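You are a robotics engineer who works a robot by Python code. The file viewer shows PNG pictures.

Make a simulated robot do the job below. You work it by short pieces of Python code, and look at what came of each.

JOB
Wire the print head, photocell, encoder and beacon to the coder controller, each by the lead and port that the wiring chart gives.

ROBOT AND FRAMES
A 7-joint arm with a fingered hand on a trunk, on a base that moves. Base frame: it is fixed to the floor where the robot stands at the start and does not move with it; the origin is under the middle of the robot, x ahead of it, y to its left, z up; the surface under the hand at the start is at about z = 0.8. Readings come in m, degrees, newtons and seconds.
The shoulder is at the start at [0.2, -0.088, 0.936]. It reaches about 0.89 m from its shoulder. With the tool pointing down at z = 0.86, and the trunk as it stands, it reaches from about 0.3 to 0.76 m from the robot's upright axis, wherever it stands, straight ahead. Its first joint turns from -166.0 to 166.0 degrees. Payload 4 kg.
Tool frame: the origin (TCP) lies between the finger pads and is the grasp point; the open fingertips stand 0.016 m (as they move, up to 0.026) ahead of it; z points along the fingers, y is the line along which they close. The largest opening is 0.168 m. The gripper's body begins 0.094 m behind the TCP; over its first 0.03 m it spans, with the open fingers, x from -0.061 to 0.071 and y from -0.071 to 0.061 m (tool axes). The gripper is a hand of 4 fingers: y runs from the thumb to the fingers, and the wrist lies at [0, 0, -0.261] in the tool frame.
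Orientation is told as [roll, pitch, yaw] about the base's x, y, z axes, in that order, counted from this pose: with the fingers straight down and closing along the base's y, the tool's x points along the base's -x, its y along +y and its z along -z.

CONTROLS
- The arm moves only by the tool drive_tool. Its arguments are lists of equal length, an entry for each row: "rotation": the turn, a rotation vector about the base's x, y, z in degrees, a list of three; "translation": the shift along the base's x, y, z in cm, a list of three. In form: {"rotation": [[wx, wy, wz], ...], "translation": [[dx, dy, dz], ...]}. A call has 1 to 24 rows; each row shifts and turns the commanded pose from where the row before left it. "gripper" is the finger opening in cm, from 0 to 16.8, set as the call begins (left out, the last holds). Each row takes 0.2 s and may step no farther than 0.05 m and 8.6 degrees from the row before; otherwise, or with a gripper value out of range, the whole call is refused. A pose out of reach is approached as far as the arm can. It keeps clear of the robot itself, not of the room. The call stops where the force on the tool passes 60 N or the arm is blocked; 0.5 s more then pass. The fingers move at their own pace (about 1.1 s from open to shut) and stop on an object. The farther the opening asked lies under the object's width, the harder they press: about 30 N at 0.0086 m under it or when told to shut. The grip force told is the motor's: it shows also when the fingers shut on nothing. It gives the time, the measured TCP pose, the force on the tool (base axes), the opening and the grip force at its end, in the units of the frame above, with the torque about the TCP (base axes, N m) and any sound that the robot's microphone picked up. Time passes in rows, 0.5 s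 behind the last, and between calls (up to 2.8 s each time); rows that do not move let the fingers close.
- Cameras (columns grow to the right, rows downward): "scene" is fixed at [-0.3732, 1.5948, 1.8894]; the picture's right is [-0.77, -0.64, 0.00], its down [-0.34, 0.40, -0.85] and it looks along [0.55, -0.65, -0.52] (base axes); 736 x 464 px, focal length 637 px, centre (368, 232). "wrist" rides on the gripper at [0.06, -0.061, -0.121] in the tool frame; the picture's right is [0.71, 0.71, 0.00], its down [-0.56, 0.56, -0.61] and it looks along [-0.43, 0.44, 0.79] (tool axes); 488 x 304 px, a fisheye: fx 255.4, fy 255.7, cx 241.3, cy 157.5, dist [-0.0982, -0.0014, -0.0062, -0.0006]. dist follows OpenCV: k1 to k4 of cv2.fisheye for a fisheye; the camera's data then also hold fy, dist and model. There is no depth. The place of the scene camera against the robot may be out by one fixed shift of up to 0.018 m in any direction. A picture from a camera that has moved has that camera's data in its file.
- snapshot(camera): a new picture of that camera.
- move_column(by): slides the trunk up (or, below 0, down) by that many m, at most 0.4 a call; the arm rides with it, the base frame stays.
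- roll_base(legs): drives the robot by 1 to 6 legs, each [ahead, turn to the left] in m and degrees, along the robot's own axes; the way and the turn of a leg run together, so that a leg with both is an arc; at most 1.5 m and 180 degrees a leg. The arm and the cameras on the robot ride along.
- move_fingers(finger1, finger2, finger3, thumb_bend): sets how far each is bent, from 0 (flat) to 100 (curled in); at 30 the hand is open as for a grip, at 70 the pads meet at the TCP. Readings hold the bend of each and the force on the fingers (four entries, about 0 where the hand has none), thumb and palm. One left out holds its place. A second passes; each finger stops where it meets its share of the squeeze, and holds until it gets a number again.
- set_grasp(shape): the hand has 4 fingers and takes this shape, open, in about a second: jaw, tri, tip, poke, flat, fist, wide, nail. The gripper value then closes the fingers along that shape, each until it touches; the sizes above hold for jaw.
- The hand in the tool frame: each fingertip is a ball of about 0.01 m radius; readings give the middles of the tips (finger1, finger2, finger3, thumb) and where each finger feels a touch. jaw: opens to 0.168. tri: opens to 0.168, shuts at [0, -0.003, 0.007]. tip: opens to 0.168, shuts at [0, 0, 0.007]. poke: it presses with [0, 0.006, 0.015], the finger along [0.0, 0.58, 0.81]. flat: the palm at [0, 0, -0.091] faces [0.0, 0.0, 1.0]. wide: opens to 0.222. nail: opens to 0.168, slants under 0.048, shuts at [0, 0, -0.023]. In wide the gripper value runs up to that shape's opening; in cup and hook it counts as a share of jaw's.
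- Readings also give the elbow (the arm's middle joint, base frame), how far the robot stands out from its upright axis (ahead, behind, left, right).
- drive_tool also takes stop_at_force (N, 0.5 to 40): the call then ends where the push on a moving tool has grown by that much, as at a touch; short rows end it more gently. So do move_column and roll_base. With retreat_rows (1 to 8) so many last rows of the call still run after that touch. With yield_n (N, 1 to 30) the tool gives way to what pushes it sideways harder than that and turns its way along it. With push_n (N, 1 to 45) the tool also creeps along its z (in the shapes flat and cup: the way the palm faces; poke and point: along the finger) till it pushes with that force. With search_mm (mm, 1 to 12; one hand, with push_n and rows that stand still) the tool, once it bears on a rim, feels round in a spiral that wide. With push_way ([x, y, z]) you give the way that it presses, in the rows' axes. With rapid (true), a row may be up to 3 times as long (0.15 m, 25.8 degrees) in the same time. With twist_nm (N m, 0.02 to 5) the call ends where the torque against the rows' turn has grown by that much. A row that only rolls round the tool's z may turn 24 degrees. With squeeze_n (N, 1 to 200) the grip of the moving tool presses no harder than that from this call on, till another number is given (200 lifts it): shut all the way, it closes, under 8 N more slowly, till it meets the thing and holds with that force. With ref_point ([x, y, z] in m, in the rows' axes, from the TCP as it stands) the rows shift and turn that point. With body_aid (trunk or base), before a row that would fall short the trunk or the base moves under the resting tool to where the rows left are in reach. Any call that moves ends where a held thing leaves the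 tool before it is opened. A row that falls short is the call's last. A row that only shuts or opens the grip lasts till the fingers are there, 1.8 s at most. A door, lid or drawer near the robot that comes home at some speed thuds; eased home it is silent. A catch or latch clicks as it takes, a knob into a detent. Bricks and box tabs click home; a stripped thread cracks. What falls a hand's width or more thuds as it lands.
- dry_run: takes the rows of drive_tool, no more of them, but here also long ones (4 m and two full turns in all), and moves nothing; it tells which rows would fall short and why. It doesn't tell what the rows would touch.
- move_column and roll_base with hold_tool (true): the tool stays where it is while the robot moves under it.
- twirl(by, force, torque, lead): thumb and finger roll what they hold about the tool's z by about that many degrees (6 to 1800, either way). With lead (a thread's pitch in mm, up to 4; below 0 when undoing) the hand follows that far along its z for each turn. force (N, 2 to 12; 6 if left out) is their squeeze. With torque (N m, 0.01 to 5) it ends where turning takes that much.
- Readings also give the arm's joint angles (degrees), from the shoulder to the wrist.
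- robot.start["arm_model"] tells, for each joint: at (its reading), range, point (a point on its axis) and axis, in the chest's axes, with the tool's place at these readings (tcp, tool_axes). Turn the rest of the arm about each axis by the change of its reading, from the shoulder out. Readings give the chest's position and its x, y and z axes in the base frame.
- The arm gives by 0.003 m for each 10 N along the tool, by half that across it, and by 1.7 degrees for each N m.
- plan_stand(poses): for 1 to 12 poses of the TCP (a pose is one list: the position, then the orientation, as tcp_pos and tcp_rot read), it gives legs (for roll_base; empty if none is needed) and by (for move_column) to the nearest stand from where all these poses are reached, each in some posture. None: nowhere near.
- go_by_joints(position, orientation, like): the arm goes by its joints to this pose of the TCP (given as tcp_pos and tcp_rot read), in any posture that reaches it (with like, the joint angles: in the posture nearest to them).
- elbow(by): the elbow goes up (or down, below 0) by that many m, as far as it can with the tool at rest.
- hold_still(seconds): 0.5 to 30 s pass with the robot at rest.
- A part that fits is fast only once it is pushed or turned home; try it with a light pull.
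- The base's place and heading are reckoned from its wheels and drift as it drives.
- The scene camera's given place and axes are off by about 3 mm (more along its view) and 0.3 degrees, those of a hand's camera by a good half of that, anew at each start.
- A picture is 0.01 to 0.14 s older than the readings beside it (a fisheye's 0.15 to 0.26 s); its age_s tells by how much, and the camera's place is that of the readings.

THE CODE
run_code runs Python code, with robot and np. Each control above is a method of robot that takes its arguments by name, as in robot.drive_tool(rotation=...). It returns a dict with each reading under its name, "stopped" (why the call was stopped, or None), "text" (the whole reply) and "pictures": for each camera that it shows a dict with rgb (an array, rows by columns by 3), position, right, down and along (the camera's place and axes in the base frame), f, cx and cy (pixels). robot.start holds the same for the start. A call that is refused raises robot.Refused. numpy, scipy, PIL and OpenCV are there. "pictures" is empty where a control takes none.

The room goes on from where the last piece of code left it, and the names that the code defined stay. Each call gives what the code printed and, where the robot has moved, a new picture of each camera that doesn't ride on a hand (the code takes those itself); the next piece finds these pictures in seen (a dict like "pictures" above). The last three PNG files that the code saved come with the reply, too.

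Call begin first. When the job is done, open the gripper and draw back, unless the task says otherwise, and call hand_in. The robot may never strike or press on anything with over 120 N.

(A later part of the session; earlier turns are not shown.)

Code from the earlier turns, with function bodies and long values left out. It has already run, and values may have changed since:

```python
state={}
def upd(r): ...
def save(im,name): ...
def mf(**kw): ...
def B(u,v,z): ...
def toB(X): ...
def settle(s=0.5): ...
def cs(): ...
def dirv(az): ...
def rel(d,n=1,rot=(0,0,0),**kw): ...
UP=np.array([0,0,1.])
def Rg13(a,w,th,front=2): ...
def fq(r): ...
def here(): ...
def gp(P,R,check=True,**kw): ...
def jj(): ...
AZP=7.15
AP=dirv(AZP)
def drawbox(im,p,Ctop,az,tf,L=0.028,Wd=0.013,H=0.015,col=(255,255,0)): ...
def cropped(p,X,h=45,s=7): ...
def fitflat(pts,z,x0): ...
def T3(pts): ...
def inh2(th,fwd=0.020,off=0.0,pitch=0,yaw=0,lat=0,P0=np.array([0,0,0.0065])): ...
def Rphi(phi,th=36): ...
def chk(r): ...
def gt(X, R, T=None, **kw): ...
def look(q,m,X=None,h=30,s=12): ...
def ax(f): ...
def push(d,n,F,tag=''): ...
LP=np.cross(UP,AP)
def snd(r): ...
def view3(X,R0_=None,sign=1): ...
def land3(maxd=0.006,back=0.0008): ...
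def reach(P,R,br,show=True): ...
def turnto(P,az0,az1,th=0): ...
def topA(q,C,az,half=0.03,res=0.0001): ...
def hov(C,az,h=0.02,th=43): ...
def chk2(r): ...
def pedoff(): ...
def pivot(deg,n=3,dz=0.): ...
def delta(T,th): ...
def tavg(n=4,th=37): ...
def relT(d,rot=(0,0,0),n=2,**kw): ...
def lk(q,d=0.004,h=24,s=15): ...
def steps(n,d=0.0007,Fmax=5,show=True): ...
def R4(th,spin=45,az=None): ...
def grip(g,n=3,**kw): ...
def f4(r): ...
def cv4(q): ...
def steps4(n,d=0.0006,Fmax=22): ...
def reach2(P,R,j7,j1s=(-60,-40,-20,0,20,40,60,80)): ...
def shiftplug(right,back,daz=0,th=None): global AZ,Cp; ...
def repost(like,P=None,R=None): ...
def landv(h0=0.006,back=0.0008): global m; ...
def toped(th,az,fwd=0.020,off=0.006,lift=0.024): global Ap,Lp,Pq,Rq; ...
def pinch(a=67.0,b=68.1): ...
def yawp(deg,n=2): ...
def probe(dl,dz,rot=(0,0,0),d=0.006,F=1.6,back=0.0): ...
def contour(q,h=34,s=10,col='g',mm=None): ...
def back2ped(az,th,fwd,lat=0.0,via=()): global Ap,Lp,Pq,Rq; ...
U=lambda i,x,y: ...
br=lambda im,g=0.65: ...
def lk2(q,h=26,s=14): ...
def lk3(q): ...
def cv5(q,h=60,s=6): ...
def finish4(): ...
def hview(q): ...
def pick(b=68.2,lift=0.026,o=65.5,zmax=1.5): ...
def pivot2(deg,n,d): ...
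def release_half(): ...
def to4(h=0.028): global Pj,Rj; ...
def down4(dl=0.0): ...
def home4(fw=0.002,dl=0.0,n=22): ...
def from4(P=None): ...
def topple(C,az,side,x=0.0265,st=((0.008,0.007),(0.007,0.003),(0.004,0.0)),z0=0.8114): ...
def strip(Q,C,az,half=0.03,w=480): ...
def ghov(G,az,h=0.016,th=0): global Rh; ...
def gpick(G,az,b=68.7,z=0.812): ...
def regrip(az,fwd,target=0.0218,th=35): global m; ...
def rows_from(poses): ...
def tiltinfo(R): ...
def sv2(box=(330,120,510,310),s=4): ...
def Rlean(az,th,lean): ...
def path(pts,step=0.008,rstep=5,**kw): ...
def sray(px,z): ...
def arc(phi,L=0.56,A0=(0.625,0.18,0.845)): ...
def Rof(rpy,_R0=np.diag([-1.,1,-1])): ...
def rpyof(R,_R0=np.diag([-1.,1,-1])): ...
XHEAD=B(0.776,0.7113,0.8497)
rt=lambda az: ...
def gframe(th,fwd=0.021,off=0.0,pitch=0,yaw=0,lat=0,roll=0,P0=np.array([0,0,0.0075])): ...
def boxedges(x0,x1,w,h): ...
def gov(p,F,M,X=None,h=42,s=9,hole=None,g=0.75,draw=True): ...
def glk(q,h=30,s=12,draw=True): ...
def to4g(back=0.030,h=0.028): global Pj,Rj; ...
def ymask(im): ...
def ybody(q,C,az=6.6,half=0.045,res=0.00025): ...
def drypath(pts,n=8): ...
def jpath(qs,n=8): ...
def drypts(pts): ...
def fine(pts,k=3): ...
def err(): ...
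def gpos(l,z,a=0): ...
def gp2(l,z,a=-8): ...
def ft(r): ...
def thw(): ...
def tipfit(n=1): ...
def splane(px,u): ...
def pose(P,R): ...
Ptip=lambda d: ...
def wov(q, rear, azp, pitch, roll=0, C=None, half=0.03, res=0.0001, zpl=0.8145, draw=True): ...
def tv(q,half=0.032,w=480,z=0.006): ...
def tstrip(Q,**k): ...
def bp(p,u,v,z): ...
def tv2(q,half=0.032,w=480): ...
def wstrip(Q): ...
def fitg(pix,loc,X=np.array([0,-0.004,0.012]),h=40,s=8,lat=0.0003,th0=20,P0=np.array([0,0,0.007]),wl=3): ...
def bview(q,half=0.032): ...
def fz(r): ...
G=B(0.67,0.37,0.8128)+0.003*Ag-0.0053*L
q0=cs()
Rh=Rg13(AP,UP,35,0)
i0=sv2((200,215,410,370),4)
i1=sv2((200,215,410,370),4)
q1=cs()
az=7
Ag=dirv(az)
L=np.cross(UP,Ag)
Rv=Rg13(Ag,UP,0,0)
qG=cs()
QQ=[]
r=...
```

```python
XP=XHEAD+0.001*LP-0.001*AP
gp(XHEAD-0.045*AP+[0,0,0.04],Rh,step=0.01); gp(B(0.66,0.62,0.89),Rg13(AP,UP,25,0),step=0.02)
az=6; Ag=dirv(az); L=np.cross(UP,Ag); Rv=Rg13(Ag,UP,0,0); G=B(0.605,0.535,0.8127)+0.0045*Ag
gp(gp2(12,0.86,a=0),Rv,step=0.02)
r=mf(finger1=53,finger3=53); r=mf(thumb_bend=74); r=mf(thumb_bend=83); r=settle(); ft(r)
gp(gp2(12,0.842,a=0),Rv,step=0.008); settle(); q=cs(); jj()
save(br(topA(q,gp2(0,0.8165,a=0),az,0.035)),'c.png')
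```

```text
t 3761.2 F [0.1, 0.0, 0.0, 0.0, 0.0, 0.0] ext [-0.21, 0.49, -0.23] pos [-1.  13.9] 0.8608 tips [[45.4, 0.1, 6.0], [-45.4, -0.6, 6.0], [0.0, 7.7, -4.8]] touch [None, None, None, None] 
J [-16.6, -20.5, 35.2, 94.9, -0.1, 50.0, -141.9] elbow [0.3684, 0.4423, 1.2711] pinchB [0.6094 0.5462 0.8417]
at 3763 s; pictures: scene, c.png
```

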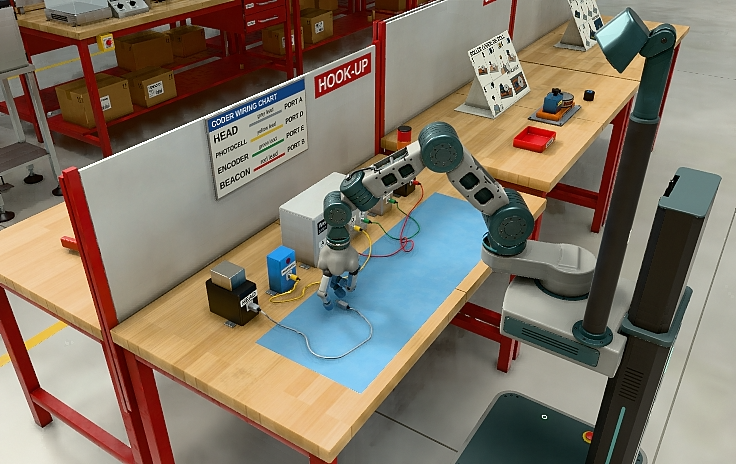

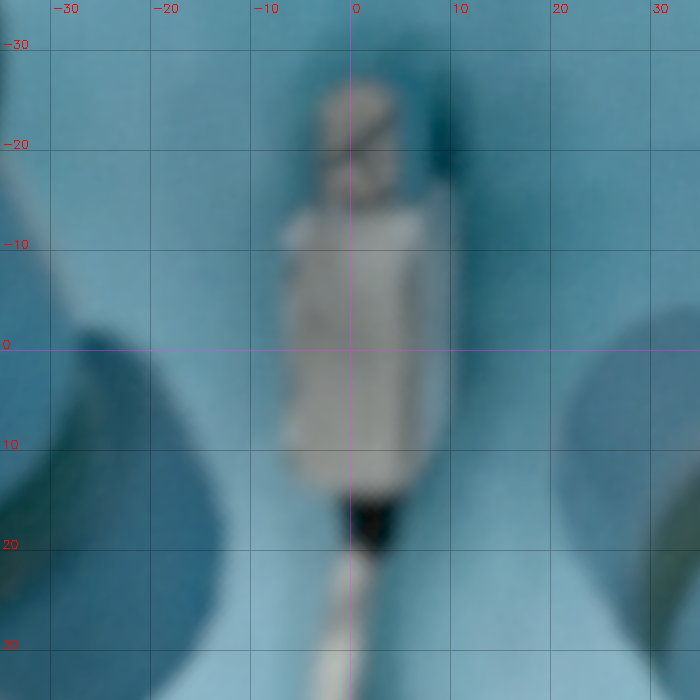

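```python
a0=2.5
gp(gp2(-22,0.836,a=a0),Rv,step=0.01)
gp(gp2(-22,0.8133,a=a0),Rv,step=0.004); r=settle(); ft(r); Q=[]
for l in (-6,4,11,14):
    gp(gp2(l,0.8133,a=a0),Rv,step=0.002); r=settle(); ft(r)
Q.append(cs())
r=mf(finger1=63,finger3=63); r=settle(); ft(r); Q.append(cs())
tstrip(Q)
```

```text
t 3766.2 F [0.0, 0.0, 0.0, 0.0, 0.1, 0.0] ext [0.29, 0.1, -0.24] pos [  2.6 -20.9] 0.8139 tips [[45.4, 0.1, 6.0], [-45.4, -0.6, 6.0], [0.0, 7.7, -4.8]] touch [None, None, None, None] 
t 3768.8 F [0.0, 0.0, 0.1, 0.0, 0.4, 0.1] ext [0.02, 0.25, 0.32] pos [ 3.1 -7.8] 0.8121 tips [[45.4, 0.1, 6.0], [-45.4, -0.6, 6.0], [-0.3, 7.1, -4.5]] touch [None, None, None, None] 
t 3770.9 F [0.0, 0.0, 0.1, 0.0, 0.1, 0.0] ext [-0.28, -0.16, 0.37] pos [2.5 3. ] 0.8141 tips [[45.4, 0.1, 6.0], [-45.4, -0.6, 6.0], [0.4, 7.2, -4.7]] touch [None, None, None, None] 
t 3773.0 F [0.0, 0.1, 0.1, 0.0, 0.1, 0.0] ext [-0.15, 0.05, -0.01] pos [ 2.4 12.4] 0.8131 tips [[45.4, 0.1, 6.0], [-45.4, -0.6, 6.0], [0.5, 10.0, -7.2]] touch [None, None, None, None] 
t 3774.3 F [0.0, 0.1, 0.0, 0.0, 0.4, 0.0] ext [-0.33, -0.19, 0.62] pos [ 3.  13.4] 0.8122 tips [[45.4, 0.1, 6.0], [-45.4, -0.6, 6.0], [-0.3, 7.3, -5.5]] touch [None, None, None, [-0.0056, 0.0105, 0.0046]] 
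t 3776.2 F [0.1, 0.1, 0.0, 0.1, 0.1, 0.0] ext [0.23, 0.04, -0.16] pos [ 3.  13.3] 0.812 tips [[24.7, -0.1, 7.2], [-24.2, 0.7, 7.3], [-0.2, 8.2, -5.6]] touch [None, None, None, None]
at 3776 s; pictures: scene, c.png
```

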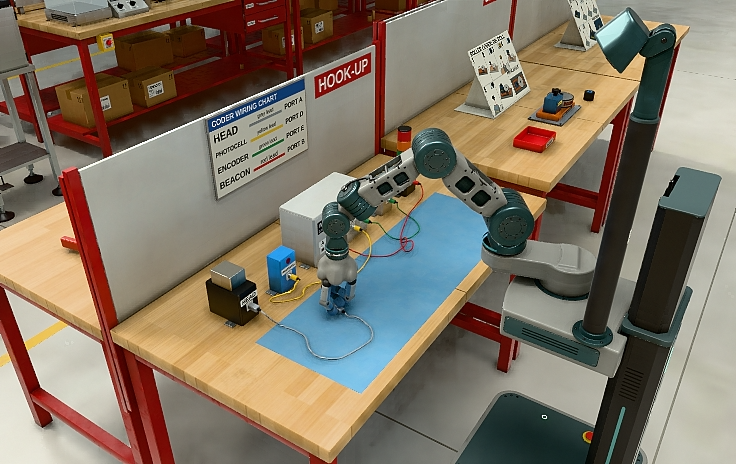

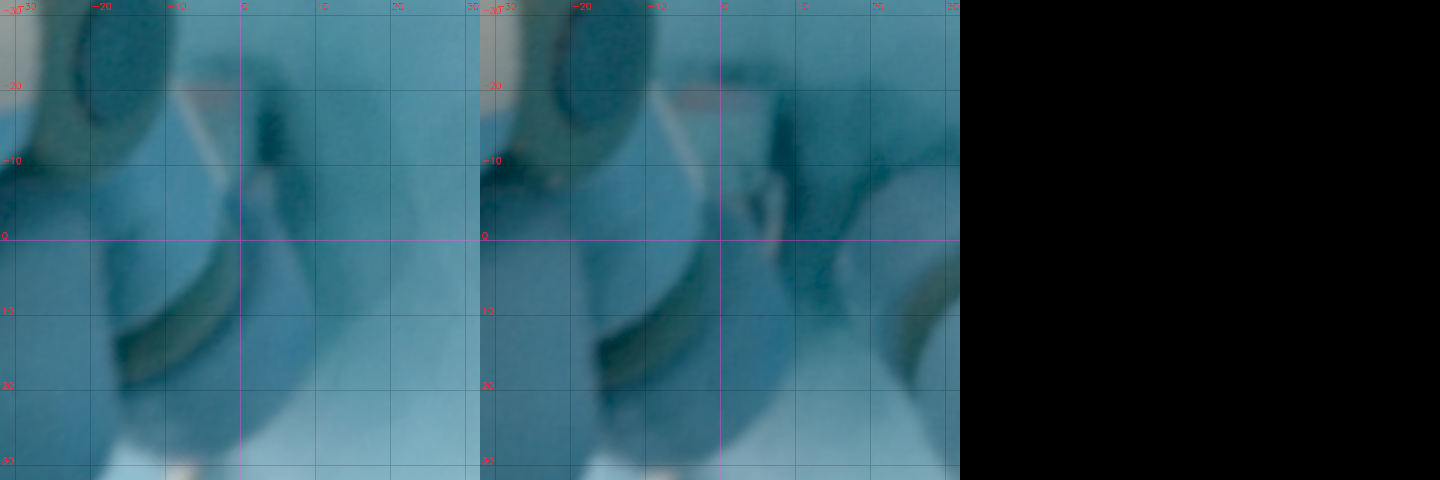

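```python
r=rel(0.002*L-0.001*Ag,n=2); r=settle(); ft(r); Q=[cs()]
r=mf(finger1=65.5,finger3=65.5); r=settle(); ft(r); Q.append(cs())
for i in range(8):
    r=rel([0,0,-0.0005],n=1); r=settle(); ft(r)
    ff=r['finger forces']
    if ff[0]>0.4 or ff[2]>0.4 or ff[4]>1.5: break
Q.append(cs()); tstrip(Q)
```

```text
t 3777.5 F [0.0, 0.0, 0.0, 0.1, 0.1, 0.1] ext [0.15, -0.13, 0.14] pos [ 1.  15.8] 0.812 tips [[24.7, -0.1, 7.2], [-24.2, 0.7, 7.3], [-0.2, 8.2, -5.6]] touch [None, None, None, None] 
t 3778.8 F [0.1, 0.0, 0.1, 0.0, 0.3, 0.0] ext [-0.36, 0.18, 0.18] pos [ 1.  15.9] 0.8121 tips [[20.1, -0.7, 7.2], [-19.4, -0.1, 6.5], [-0.2, 8.2, -5.6]] touch [None, None, None, None] 
t 3779.7 F [0.0, 0.0, 0.1, 0.0, 0.3, 0.0] ext [-0.19, 0.53, 0.33] pos [ 1.  15.8] 0.812 tips [[20.1, -0.7, 7.2], [-19.4, -0.1, 6.5], [-0.2, 8.2, -5.6]] touch [None, None, None, None] 
t 3780.5 F [0.0, 0.1, 0.2, 0.0, 0.1, 0.0] ext [-0.04, -0.08, 0.08] pos [ 1.  15.8] 0.812 tips [[20.1, -0.7, 7.2], [-19.4, -0.1, 6.5], [-0.2, 8.2, -5.6]] touch [None, None, None, None] 
t 3781.7 F [0.0, 0.0, 0.0, 0.1, 0.0, 0.1] ext [0.24, -0.41, 0.3] pos [ 2.4 16.5] 0.812 tips [[20.1, -0.7, 7.2], [-19.4, -0.1, 6.5], [-0.5, 11.3, -6.8]] touch [None, None, None, None] 
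t 3782.6 F [0.0, 0.1, 0.0, 0.1, 0.6, 0.0] ext [-0.05, 0.16, 0.4] pos [ 2.4 16.5] 0.8122 tips [[20.1, -0.7, 7.2], [-19.4, -0.1, 6.5], [0.6, 8.1, -5.9]] touch [None, None, None, [0.0003, 0.011, 0.0051]] 
t 3784.0 F [0.1, 0.1, 0.1, 0.1, 1.8, 0.0] ext [-0.12, -0.02, 1.43] pos [ 0.9 16.6] 0.8108 tips [[20.1, -0.7, 7.2], [-21.2, -0.2, 5.8], [0.1, 8.6, -6.7]] touch [None, None, None, [-0.0015, 0.0118, 0.0041]]
at 3784 s; pictures: scene, c.png
```

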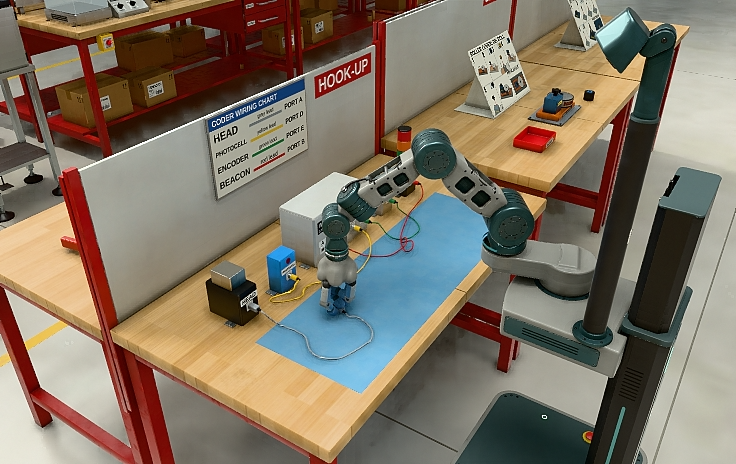

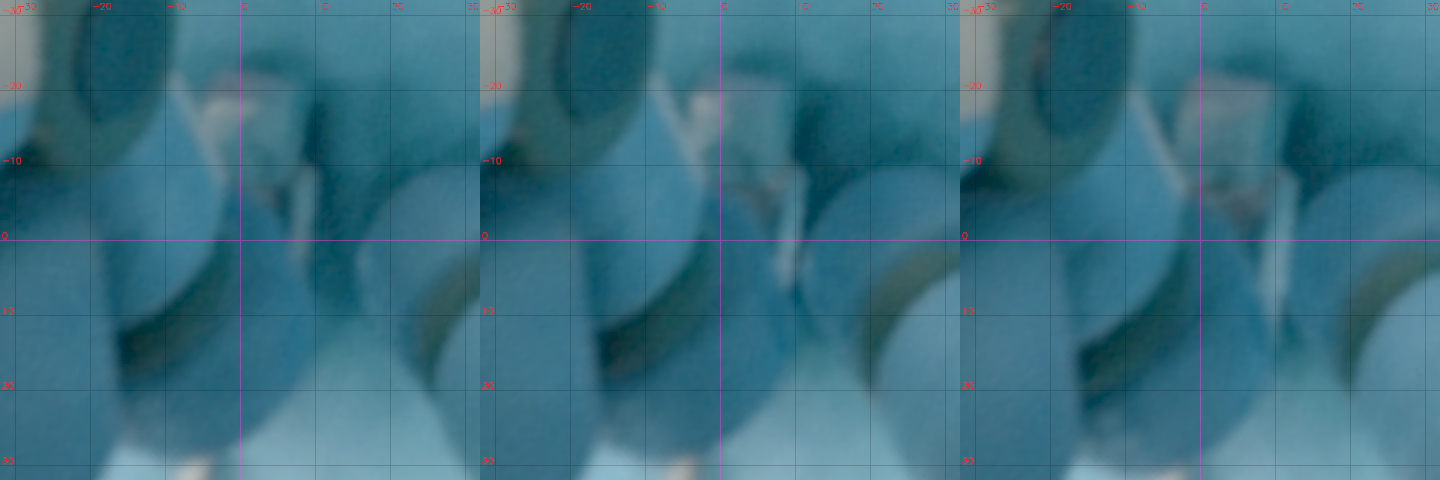

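```python
r=rel([0,0,0.0008],n=1)
r=upd(robot.drive_tool(rotation=[[0,0,-7/4]]*4,translation=[[0,0,0]]*4,ref_point=list(state['R']@np.array([0,0.008,0.007])))); r=settle(); ft(r); Q=[cs()]
az=-1; Ag=dirv(az); L=np.cross(UP,Ag); Rv=Rg13(Ag,UP,0,0)
for i in range(5):
    r=rel([0,0,-0.0004],n=1); r=settle(); ft(r)
    ff=r['finger forces']
    if ff[0]>0.4 or ff[2]>0.4 or ff[4]>1.3: break
Q.append(cs()); tstrip(Q)
```

```text
t 3786.5 F [0.0, 0.1, 0.0, 0.0, 0.1, 0.0] ext [0.25, 0.31, 1.01] pos [ 2.  16.4] 0.8117 tips [[20.1, -0.7, 7.2], [-20.0, 0.1, 6.5], [-0.3, 10.3, -7.4]] touch [None, None, None, None] 
t 3787.7 F [0.0, 0.0, 0.0, 0.0, 2.9, 0.0] ext [0.06, -0.32, 1.49] pos [ 0.7 15.8] 0.8118 tips [[20.1, -0.7, 7.2], [-20.0, 0.1, 6.5], [0.4, 10.5, -6.0]] touch [None, None, None, [0.0, 0.0135, 0.0049]]
at 3788 s; pictures: scene, c.png
```

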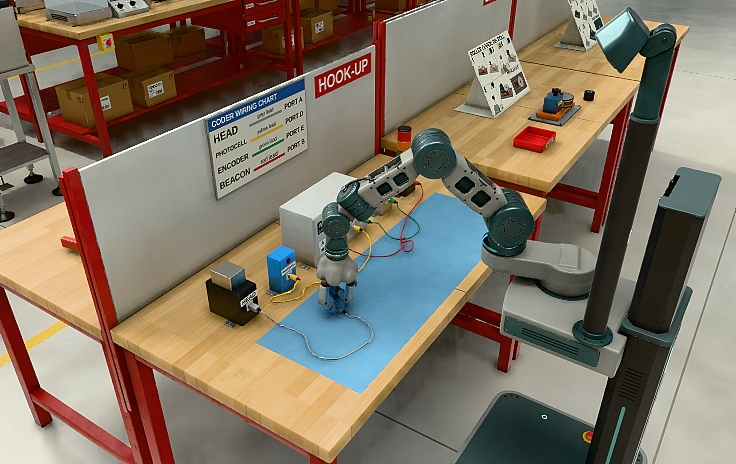

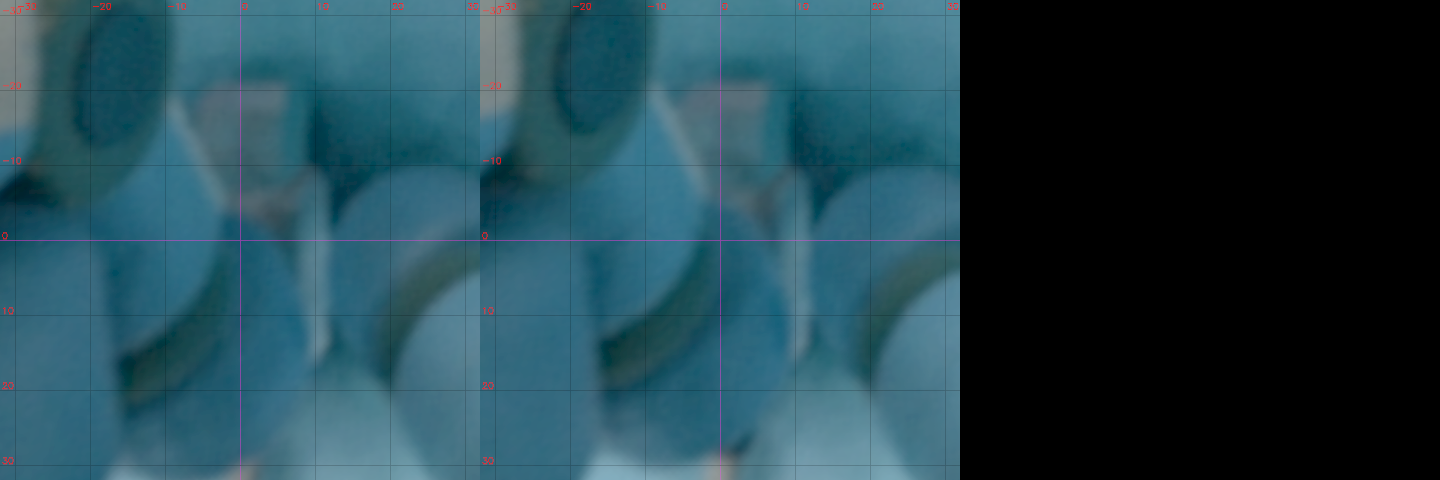

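```python
r=mf(finger1=66.6,finger3=66.6); fq(r); r=settle(); ft(r); Q=[]
r=mf(finger1=67.5,finger3=67.5); fq(r); r=settle(); ft(r); Q.append(cs())
r=rel([0,0,0.0015],n=2); r=settle(); ft(r); Q.append(cs()); chk2(r)
r=mf(finger1=67.7,finger3=67.7,thumb_bend=100); fq(r)
for i in range(3): r=settle(); ft(r); Q.append(cs())
tstrip(Q)
```

```text
t=3789.0 f1=(18.5,7.0) f3=(-18.4,7.5) F=0.1,0.1 oth=0.0,3.4 grip=1.8 ext=[1.9, 0.5, 2.8] touch=None,None 
t 3789.5 F [0.4, 0.0, 0.1, 0.0, 0.0, 0.0] ext [0.22, -0.2, 1.28] pos [-0.3 15.1] 0.8104 tips [[18.5, 0.4, 7.0], [-18.4, 0.2, 7.5], [-0.3, 11.0, -8.7]] touch [[0.0185, -0.0035, 0.0169], None, None, None] 
t=3790.8 f1=(17.5,6.8) f3=(-15.2,6.9) F=2.0,2.3 oth=0.1,0.1 grip=2.1 ext=[0.4, -0.8, 0.8] touch=[0.0082, 0.0004, 0.0069],[-0.0104, -0.0007, 0.0094] 
t 3791.3 F [2.4, 0.0, 1.3, 0.0, 4.9, 0.0] ext [0.13, -0.67, 1.86] pos [ 0.4 14.1] 0.8118 tips [[15.7, 0.0, 8.4], [-16.7, 0.0, 6.3], [0.6, 10.0, -4.5]] touch [[0.0081, 0.0002, 0.0078], None, [-0.0089, 0.0004, 0.0073], [-0.0008, 0.0121, 0.0047]] 
t 3792.6 F [2.4, 0.0, 2.1, 0.1, 0.7, 0.0] ext [0.43, -0.33, 0.52] pos [-0.2 14. ] 0.8117 tips [[18.1, 0.3, 5.8], [-15.1, 0.4, 6.8], [0.1, 8.5, -6.4]] touch [[0.0096, 0.0004, 0.007], None, [-0.007, -0.0007, 0.0072], [0.0028, 0.0111, 0.0049]] 
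t=3792.6 f1=(18.1,5.8) f3=(-15.1,6.8) F=2.4,2.1 oth=0.0,0.7 grip=3.1 ext=[0.0, -0.7, -0.4] touch=[0.0096, 0.0004, 0.007],[-0.007, -0.0007, 0.0072] 
t=3793.5 f1=(18.2,8.4) f3=(-14.6,6.6) F=1.8,1.9 oth=0.0,0.0 grip=1.7 ext=[0.4, -0.5, 0.5] touch=[0.0095, 0.0003, 0.007],[-0.007, -0.0009, 0.0072] 
t 3794.1 F [1.6, 0.1, 1.6, 0.1, 0.0, 0.0] ext [-0.19, 0.22, 0.48] pos [-0.2 14. ] 0.8116 tips [[10.5, -0.2, 5.6], [-21.2, 0.0, 6.6], [0.2, 17.5, -17.3]] touch [[0.0021, -0.0003, 0.0064], None, [-0.0142, 0.0003, 0.0053], None] 
t 3794.7 F [2.0, 0.0, 1.9, 0.0, 0.0, 0.1] ext [0.3, -0.27, -0.12] pos [-0.1 14. ] 0.8117 tips [[14.9, -0.1, 5.8], [-17.9, 0.9, 7.6], [0.2, 17.5, -17.3]] touch [[0.007, -0.0007, 0.0067], None, [-0.0098, 0.0002, 0.007], None] 
t 3795.2 F [2.0, 0.1, 2.0, 0.0, 0.0, 0.0] ext [-0.37, 0.15, 0.22] pos [-0.1 14.1] 0.8116 tips [[14.9, -0.1, 5.8], [-17.9, 0.9, 7.6], [0.2, 17.5, -17.3]] touch [[0.0071, -0.0004, 0.0069], None, [-0.0099, 0.0002, 0.007], None]
at 3795 s; pictures: scene, c.png
```

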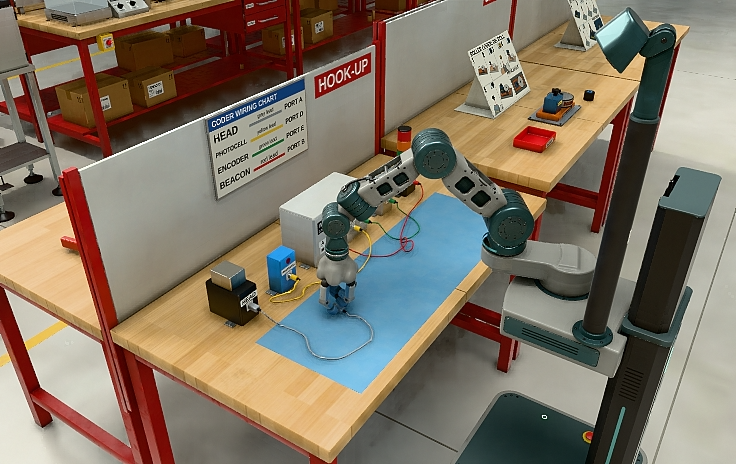

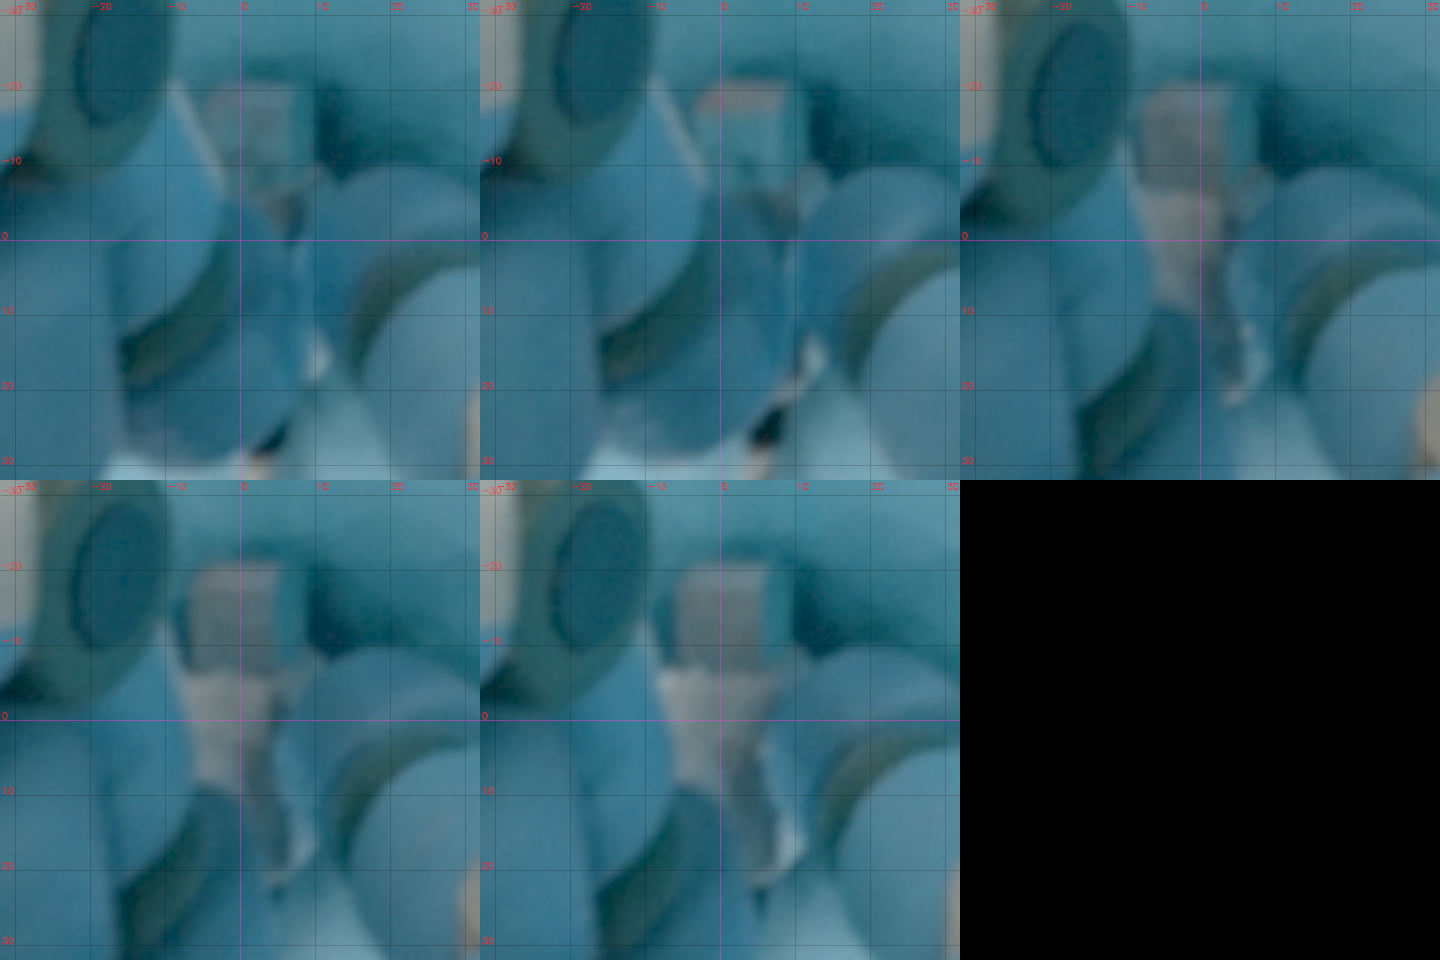

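```python
r=mf(thumb_bend=100); fq(r); Q=[]
for i in range(3): r=settle(); ft(r)
Q.append(cs())
r=rel([0,0,0.001],n=1); r=settle(); ft(r)
r=mf(finger1=67.9,finger3=67.9); fq(r)
for i in range(4): r=settle(); ft(r)
Q.append(cs())
tstrip(Q)
```

```text
t=3796.1 f1=(19.1,7.1) f3=(-13.9,8.1) F=2.2,2.2 oth=0.0,0.1 grip=2.7 ext=[0.3, 0.0, -0.1] touch=[0.0112, 0.0001, 0.0066],[-0.0061, -0.0005, 0.0079] 
t 3796.6 F [2.2, 0.0, 2.4, 0.0, 0.0, 0.0] ext [-0.15, 0.22, 0.05] pos [-0.1 14.1] 0.8117 tips [[19.1, 0.5, 7.1], [-13.9, -0.3, 8.1], [0.1, 20.5, -21.3]] touch [[0.0114, 0.0003, 0.0072], None, [-0.0059, -0.0005, 0.0078], None] 
t 3797.1 F [2.4, 0.0, 2.4, 0.1, 0.0, 0.0] ext [-0.35, -0.03, 0.16] pos [-0.1 14.1] 0.8117 tips [[19.1, 0.5, 7.1], [-13.9, -0.3, 8.1], [-0.4, 21.0, -22.9]] touch [[0.0106, 0.0008, 0.0073], None, [-0.0058, 0.0001, 0.0079], None] 
t 3797.6 F [2.3, 0.1, 2.3, 0.0, 0.0, 0.1] ext [-0.45, -0.01, 0.36] pos [-0.1 14.1] 0.8117 tips [[19.1, 0.5, 7.1], [-13.9, -0.3, 8.1], [-0.4, 21.0, -22.9]] touch [[0.0108, -0.0003, 0.0067], None, [-0.0067, 0.0001, 0.0079], None] 
t 3798.5 F [2.4, 0.1, 2.3, 0.1, 0.1, 0.0] ext [0.08, -0.27, -0.06] pos [ 0.4 14.8] 0.8139 tips [[19.1, 0.5, 7.1], [-13.9, -0.3, 8.1], [-0.4, 21.0, -22.9]] touch [[0.0112, 0.0005, 0.0072], None, [-0.0054, 0.0006, 0.0081], None] 
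t=3799.4 f1=(14.3,5.7) f3=(-18.8,6.7) F=2.2,2.2 oth=0.0,0.1 grip=2.2 ext=[-0.3, 1.0, -0.6] touch=[0.0061, 0.0001, 0.0062],[-0.0105, 0.0, 0.007] 
t 3800.0 F [2.3, 0.1, 2.2, 0.0, 0.0, 0.0] ext [-0.39, -0.24, 0.13] pos [ 0.4 14.8] 0.8139 tips [[14.1, -0.5, 6.9], [-16.4, 0.2, 6.0], [-0.4, 21.0, -22.9]] touch [[0.0068, -0.0005, 0.006], None, [-0.0099, -0.0001, 0.0071], None] 
t 3800.5 F [2.2, 0.0, 2.3, 0.0, 0.0, 0.1] ext [0.16, -0.25, 0.12] pos [ 0.4 14.8] 0.8139 tips [[14.1, -0.5, 6.9], [-16.4, 0.2, 6.0], [-0.4, 21.0, -22.9]] touch [[0.0077, -0.0003, 0.0054], None, [-0.01, 0.0, 0.0068], None] 
t 3801.0 F [2.3, 0.0, 2.3, 0.1, 0.1, 0.0] ext [-0.21, 0.11, -0.11] pos [ 0.4 14.8] 0.8139 tips [[14.1, -0.5, 6.9], [-16.4, 0.2, 6.0], [-0.4, 21.0, -22.9]] touch [[0.0072, 0.0002, 0.0057], None, [-0.01, 0.0003, 0.0069], None] 
t 3801.6 F [2.2, 0.1, 2.3, 0.0, 0.0, 0.1] ext [-0.18, -0.05, 0.28] pos [ 0.4 14.8] 0.8139 tips [[14.1, -0.5, 6.9], [-16.4, 0.2, 6.0], [-0.4, 21.0, -22.9]] touch [[0.0072, 0.0004, 0.0063], None, [-0.0101, 0.0001, 0.0073], None]
at 3802 s; pictures: scene, c.png
```

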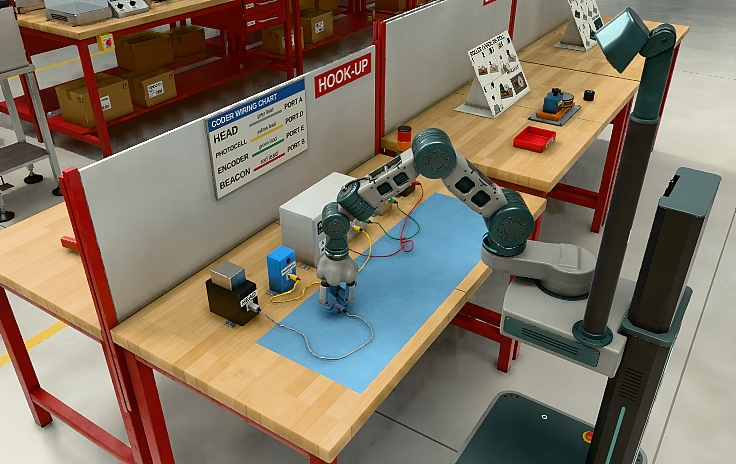

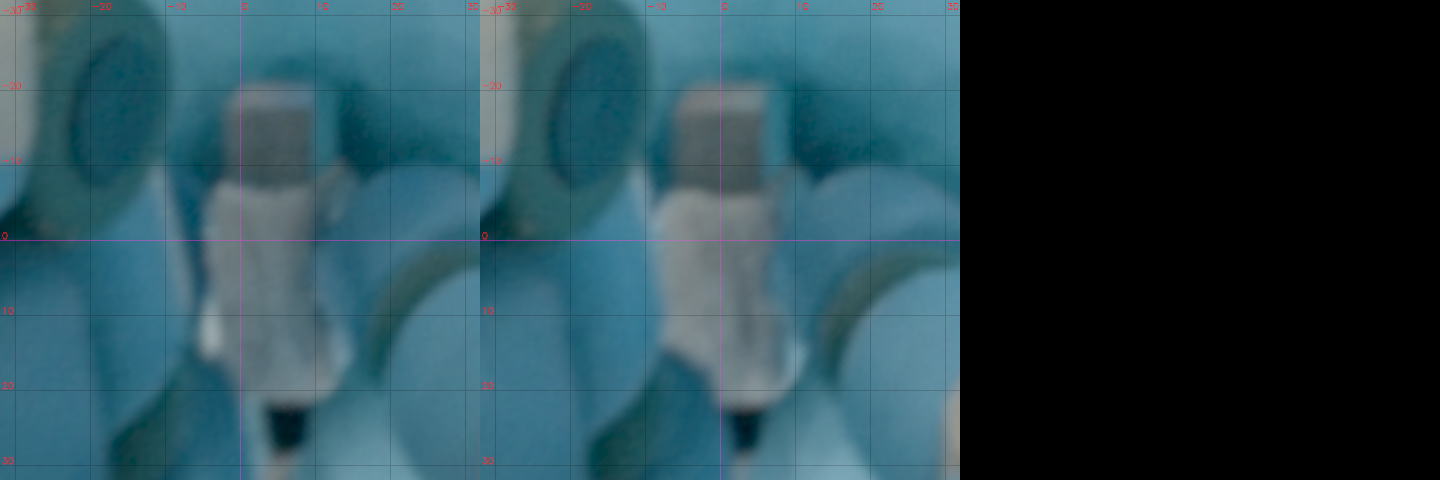

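```python
r=mf(finger1=68.4,finger3=68.4); fq(r); Q=[]
for i in range(4): r=settle(); ft(r)
Q.append(cs())
tstrip(Q)
```

```text
t=3802.5 f1=(16.5,7.3) f3=(-15.1,8.1) F=6.7,7.0 oth=0.0,0.1 grip=6.7 ext=[0.5, -0.4, -0.1] touch=[0.0091, -0.0005, 0.0073],[-0.0077, 0.001, 0.0085] 
t 3803.0 F [7.0, 0.1, 6.8, 0.0, 0.0, 0.0] ext [-0.09, 0.16, 0.1] pos [ 0.4 14.8] 0.8138 tips [[17.1, -0.2, 8.4], [-15.1, -0.1, 8.1], [-0.4, 21.0, -22.9]] touch [[0.0096, 0.0003, 0.0076], None, [-0.0069, 0.0001, 0.0084], None] 
t 3803.5 F [7.0, 0.0, 6.8, 0.0, 0.0, 0.0] ext [0.17, -0.38, -0.27] pos [ 0.4 14.8] 0.8139 tips [[17.1, -0.2, 8.4], [-15.1, -0.1, 8.1], [-0.4, 21.0, -22.9]] touch [[0.0104, -0.0004, 0.0087], None, [-0.0074, 0.0005, 0.0077], None] 
t 3804.0 F [7.0, 0.1, 6.9, 0.0, 0.0, 0.0] ext [-0.28, 0.18, 0.1] pos [ 0.4 14.8] 0.8139 tips [[17.1, -0.2, 8.4], [-15.1, -0.1, 8.1], [-0.4, 21.0, -22.9]] touch [[0.0098, 0.0, 0.0083], None, [-0.0068, -0.0001, 0.0079], None] 
t 3804.5 F [7.0, 0.0, 6.9, 0.1, 0.0, 0.0] ext [0.28, -0.05, -0.26] pos [ 0.4 14.8] 0.8139 tips [[17.1, -0.2, 8.4], [-15.1, -0.1, 8.1], [-0.4, 21.0, -22.9]] touch [[0.0105, 0.0004, 0.0079], None, [-0.0064, -0.0005, 0.008], None]
at 3804 s; pictures: scene, c.png
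```

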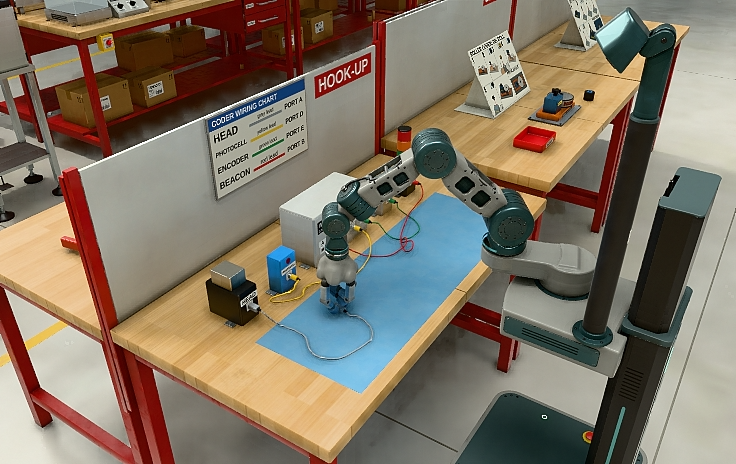

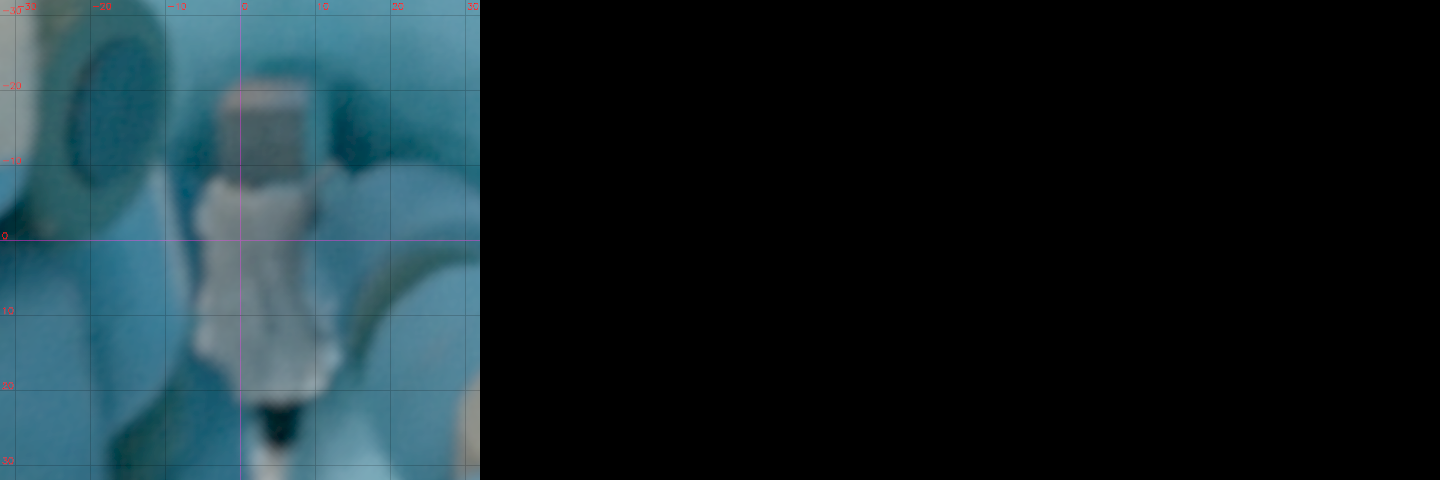

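```python
r=rel([0,0,0.002],n=1); r=settle(); ft(r); Q=[]
for i in range(6):
    r=pivot2(7.7,4,np.array([0,0,0.0002 if i<2 else 0])+(0.0004*Ag if i>1 else 0*Ag)); r=settle(); ft(r); print('theta',round(thw(),1)); Q.append(cs())
    if min(r['finger forces'][0],r['finger forces'][2])<1: break
tstrip(Q); jj()
```

```text
t 3805.6 F [6.9, 0.1, 6.9, 0.0, 0.0, 0.0] ext [-0.32, 0.16, -0.5] pos [-1.2 15.7] 0.8152 tips [[17.1, -0.2, 8.4], [-15.1, -0.1, 8.1], [-0.4, 21.0, -22.9]] touch [[0.0095, -0.0001, 0.0074], None, [-0.0072, -0.0003, 0.0081], None] 
t 3807.3 F [6.8, 0.0, 6.9, 0.0, 0.0, 0.0] ext [0.34, -0.17, -0.16] pos [-0.5 14.1] 0.8145 tips [[17.1, -0.2, 8.4], [-15.1, -0.1, 8.1], [-0.4, 21.0, -22.9]] touch [[0.0095, -0.0003, 0.0078], None, [-0.0072, 0.0004, 0.0084], None] 
theta 7.6
t 3809.1 F [7.0, 0.1, 6.9, 0.1, 0.0, 0.0] ext [0.03, -0.24, 0.15] pos [ 0.  14.3] 0.8165 tips [[17.1, -0.2, 8.4], [-15.1, -0.1, 8.1], [-0.4, 21.0, -22.9]] touch [[0.01, -0.0001, 0.0082], None, [-0.0074, 0.0005, 0.0076], None] 
theta 15.1
t 3810.9 F [7.3, 0.0, 7.2, 0.0, 0.0, 0.0] ext [0.41, 0.07, 1.39] pos [ 0.4 15. ] 0.8169 tips [[17.5, -0.3, 8.5], [-15.1, -0.1, 8.1], [-0.4, 21.0, -22.9]] touch [[0.0091, -0.0003, 0.0085], None, [-0.0084, 0.0003, 0.0076], None] 
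theta 22.9
t 3812.8 F [5.6, 0.0, 5.8, 0.0, 0.0, 0.0] ext [0.1, 0.43, 0.11] pos [ 1.1 16.8] 0.8165 tips [[14.9, -0.1, 6.7], [-13.5, -0.2, 7.6], [-0.4, 21.0, -22.9]] touch [[0.0118, 0.0002, 0.0067], None, [-0.0053, -0.0004, 0.0069], None] 
theta 30.6
t 3814.9 F [5.9, 0.1, 5.8, 0.0, 0.0, 0.0] ext [0.13, -0.01, 0.23] pos [ 0.9 15.8] 0.816 tips [[14.9, -0.1, 6.7], [-13.5, -0.2, 7.6], [-0.4, 21.0, -22.9]] touch [[0.0112, -0.0006, 0.0072], None, [-0.0058, -0.0002, 0.0074], None] 
theta 37.8
t 3816.8 F [5.9, 0.0, 6.0, 0.0, 0.1, 0.0] ext [0.08, 0.29, 0.92] pos [ 1.6 15.3] 0.8159 tips [[14.9, -0.1, 6.7], [-13.5, -0.2, 7.6], [-0.4, 21.0, -22.9]] touch [[0.011, -0.0002, 0.0067], None, [-0.0061, 0.0001, 0.0072], None] 
theta 45.8
J [-29.2, -37.8, 40.2, 125.5, 43.9, -0.2, -110.6] elbow [0.278, 0.5388, 1.2535] pinchB [0.6131 0.5499 0.8159]
at 3817 s; pictures: scene, c.png
```

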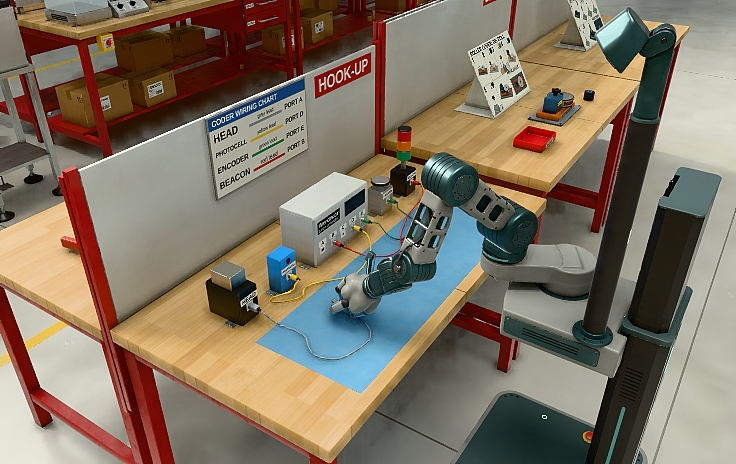

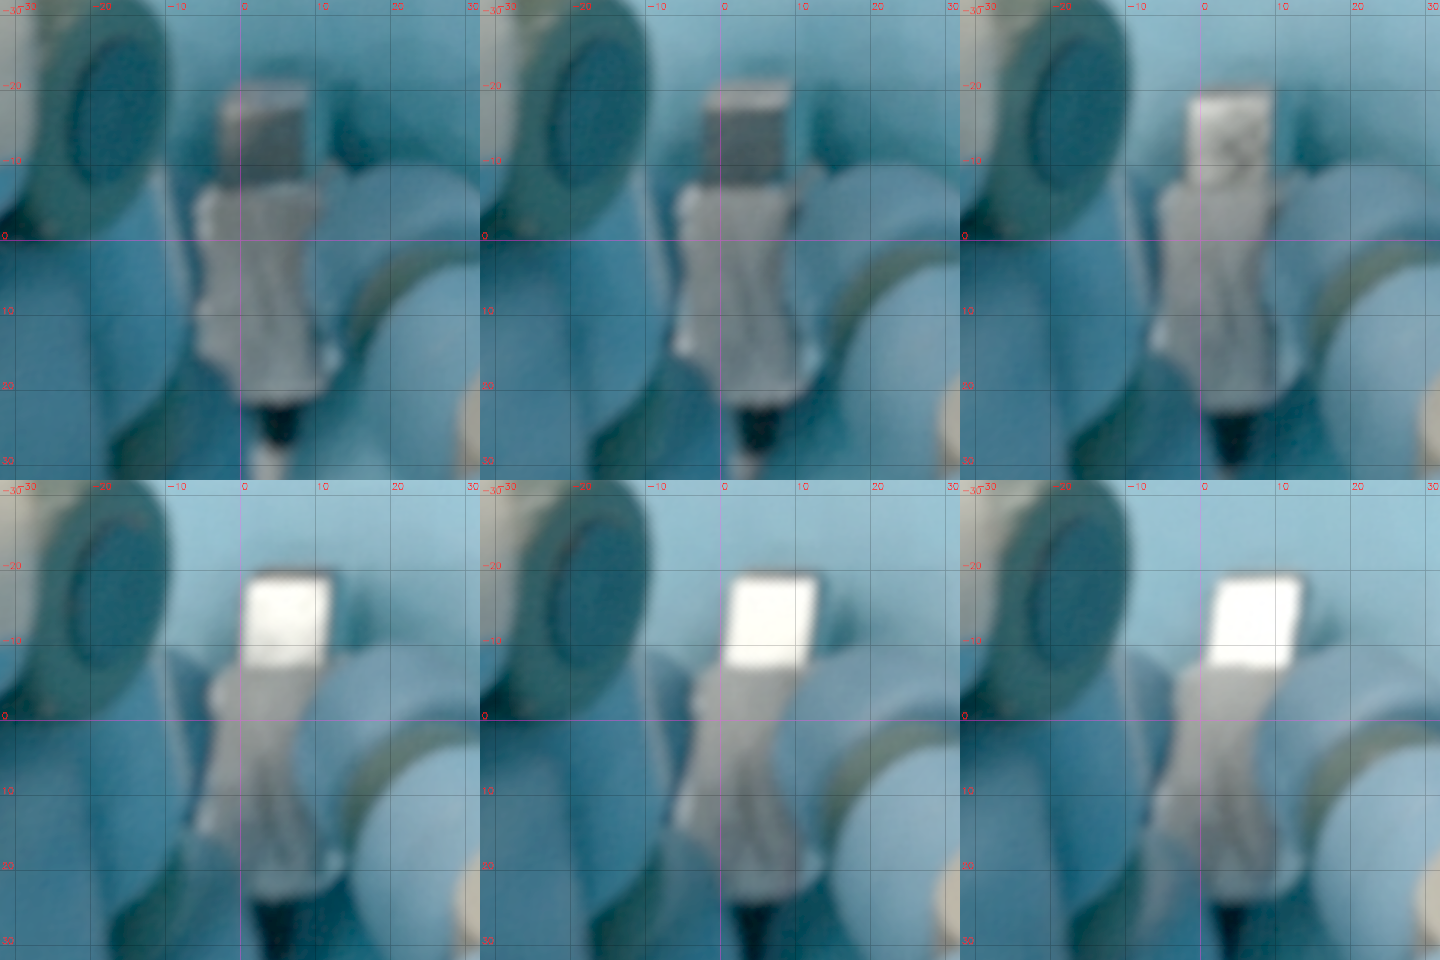

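```python
Q=[]
Rh=Rg13(AP,UP,33,0)
gp(B(0.622,0.555,0.84),Rg13(dirv(1),UP,40,0),step=0.005,rstep=3); r=settle(); chk2(r); Q.append(cs()); jj()
gp(B(0.67,0.63,0.875),Rh,step=0.008,rstep=3); r=settle(); chk2(r); Q.append(cs()); jj()
gp(XP-0.04*AP+0.0025*LP+[0,0,0.036],Rh,step=0.008,rstep=3); r=settle(); chk2(r); Q.append(cs()); jj()
tstrip(Q); save(sv2((200,240,380,380),5),'b.png')
```

```text
t=3818.9 f1=(14.9,6.7) f3=(-13.5,7.6) F=5.8,6.0 oth=0.0,0.0 grip=5.8 ext=[-0.3, -0.2, -0.4] touch=[0.0115, 0.0004, 0.0066],[-0.0059, -0.0007, 0.0068] 
J [-25.7, -36.6, 32.0, 123.7, 37.1, 5.3, -121.7] elbow [0.2868, 0.5004, 1.281] pinchB [0.6217 0.5554 0.8411]
t=3822.1 f1=(14.9,6.7) f3=(-13.5,7.6) F=5.9,5.8 oth=0.0,0.0 grip=5.7 ext=[-0.4, -0.1, -0.6] touch=[0.0112, 0.0, 0.0071],[-0.0061, -0.0003, 0.0062] 
J [-25.7, -29.3, 35.6, 98.3, 28.6, 22.9, -141.8] elbow [0.3092, 0.5005, 1.2675] pinchB [0.6698 0.6298 0.8755]
t=3825.8 f1=(14.9,6.7) f3=(-13.5,7.6) F=6.0,5.9 oth=0.1,0.0 grip=5.9 ext=[0.1, -0.7, -1.2] touch=[0.0108, -0.0003, 0.0069],[-0.0064, -0.0002, 0.0073] 
J [-35.6, -16.8, 56.8, 57.3, 33.9, 39.2, -155.7] elbow [0.3294, 0.5677, 1.1891] pinchB [0.7352 0.713  0.883 ]
at 3826 s; pictures: scene, c.png, b.png
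```

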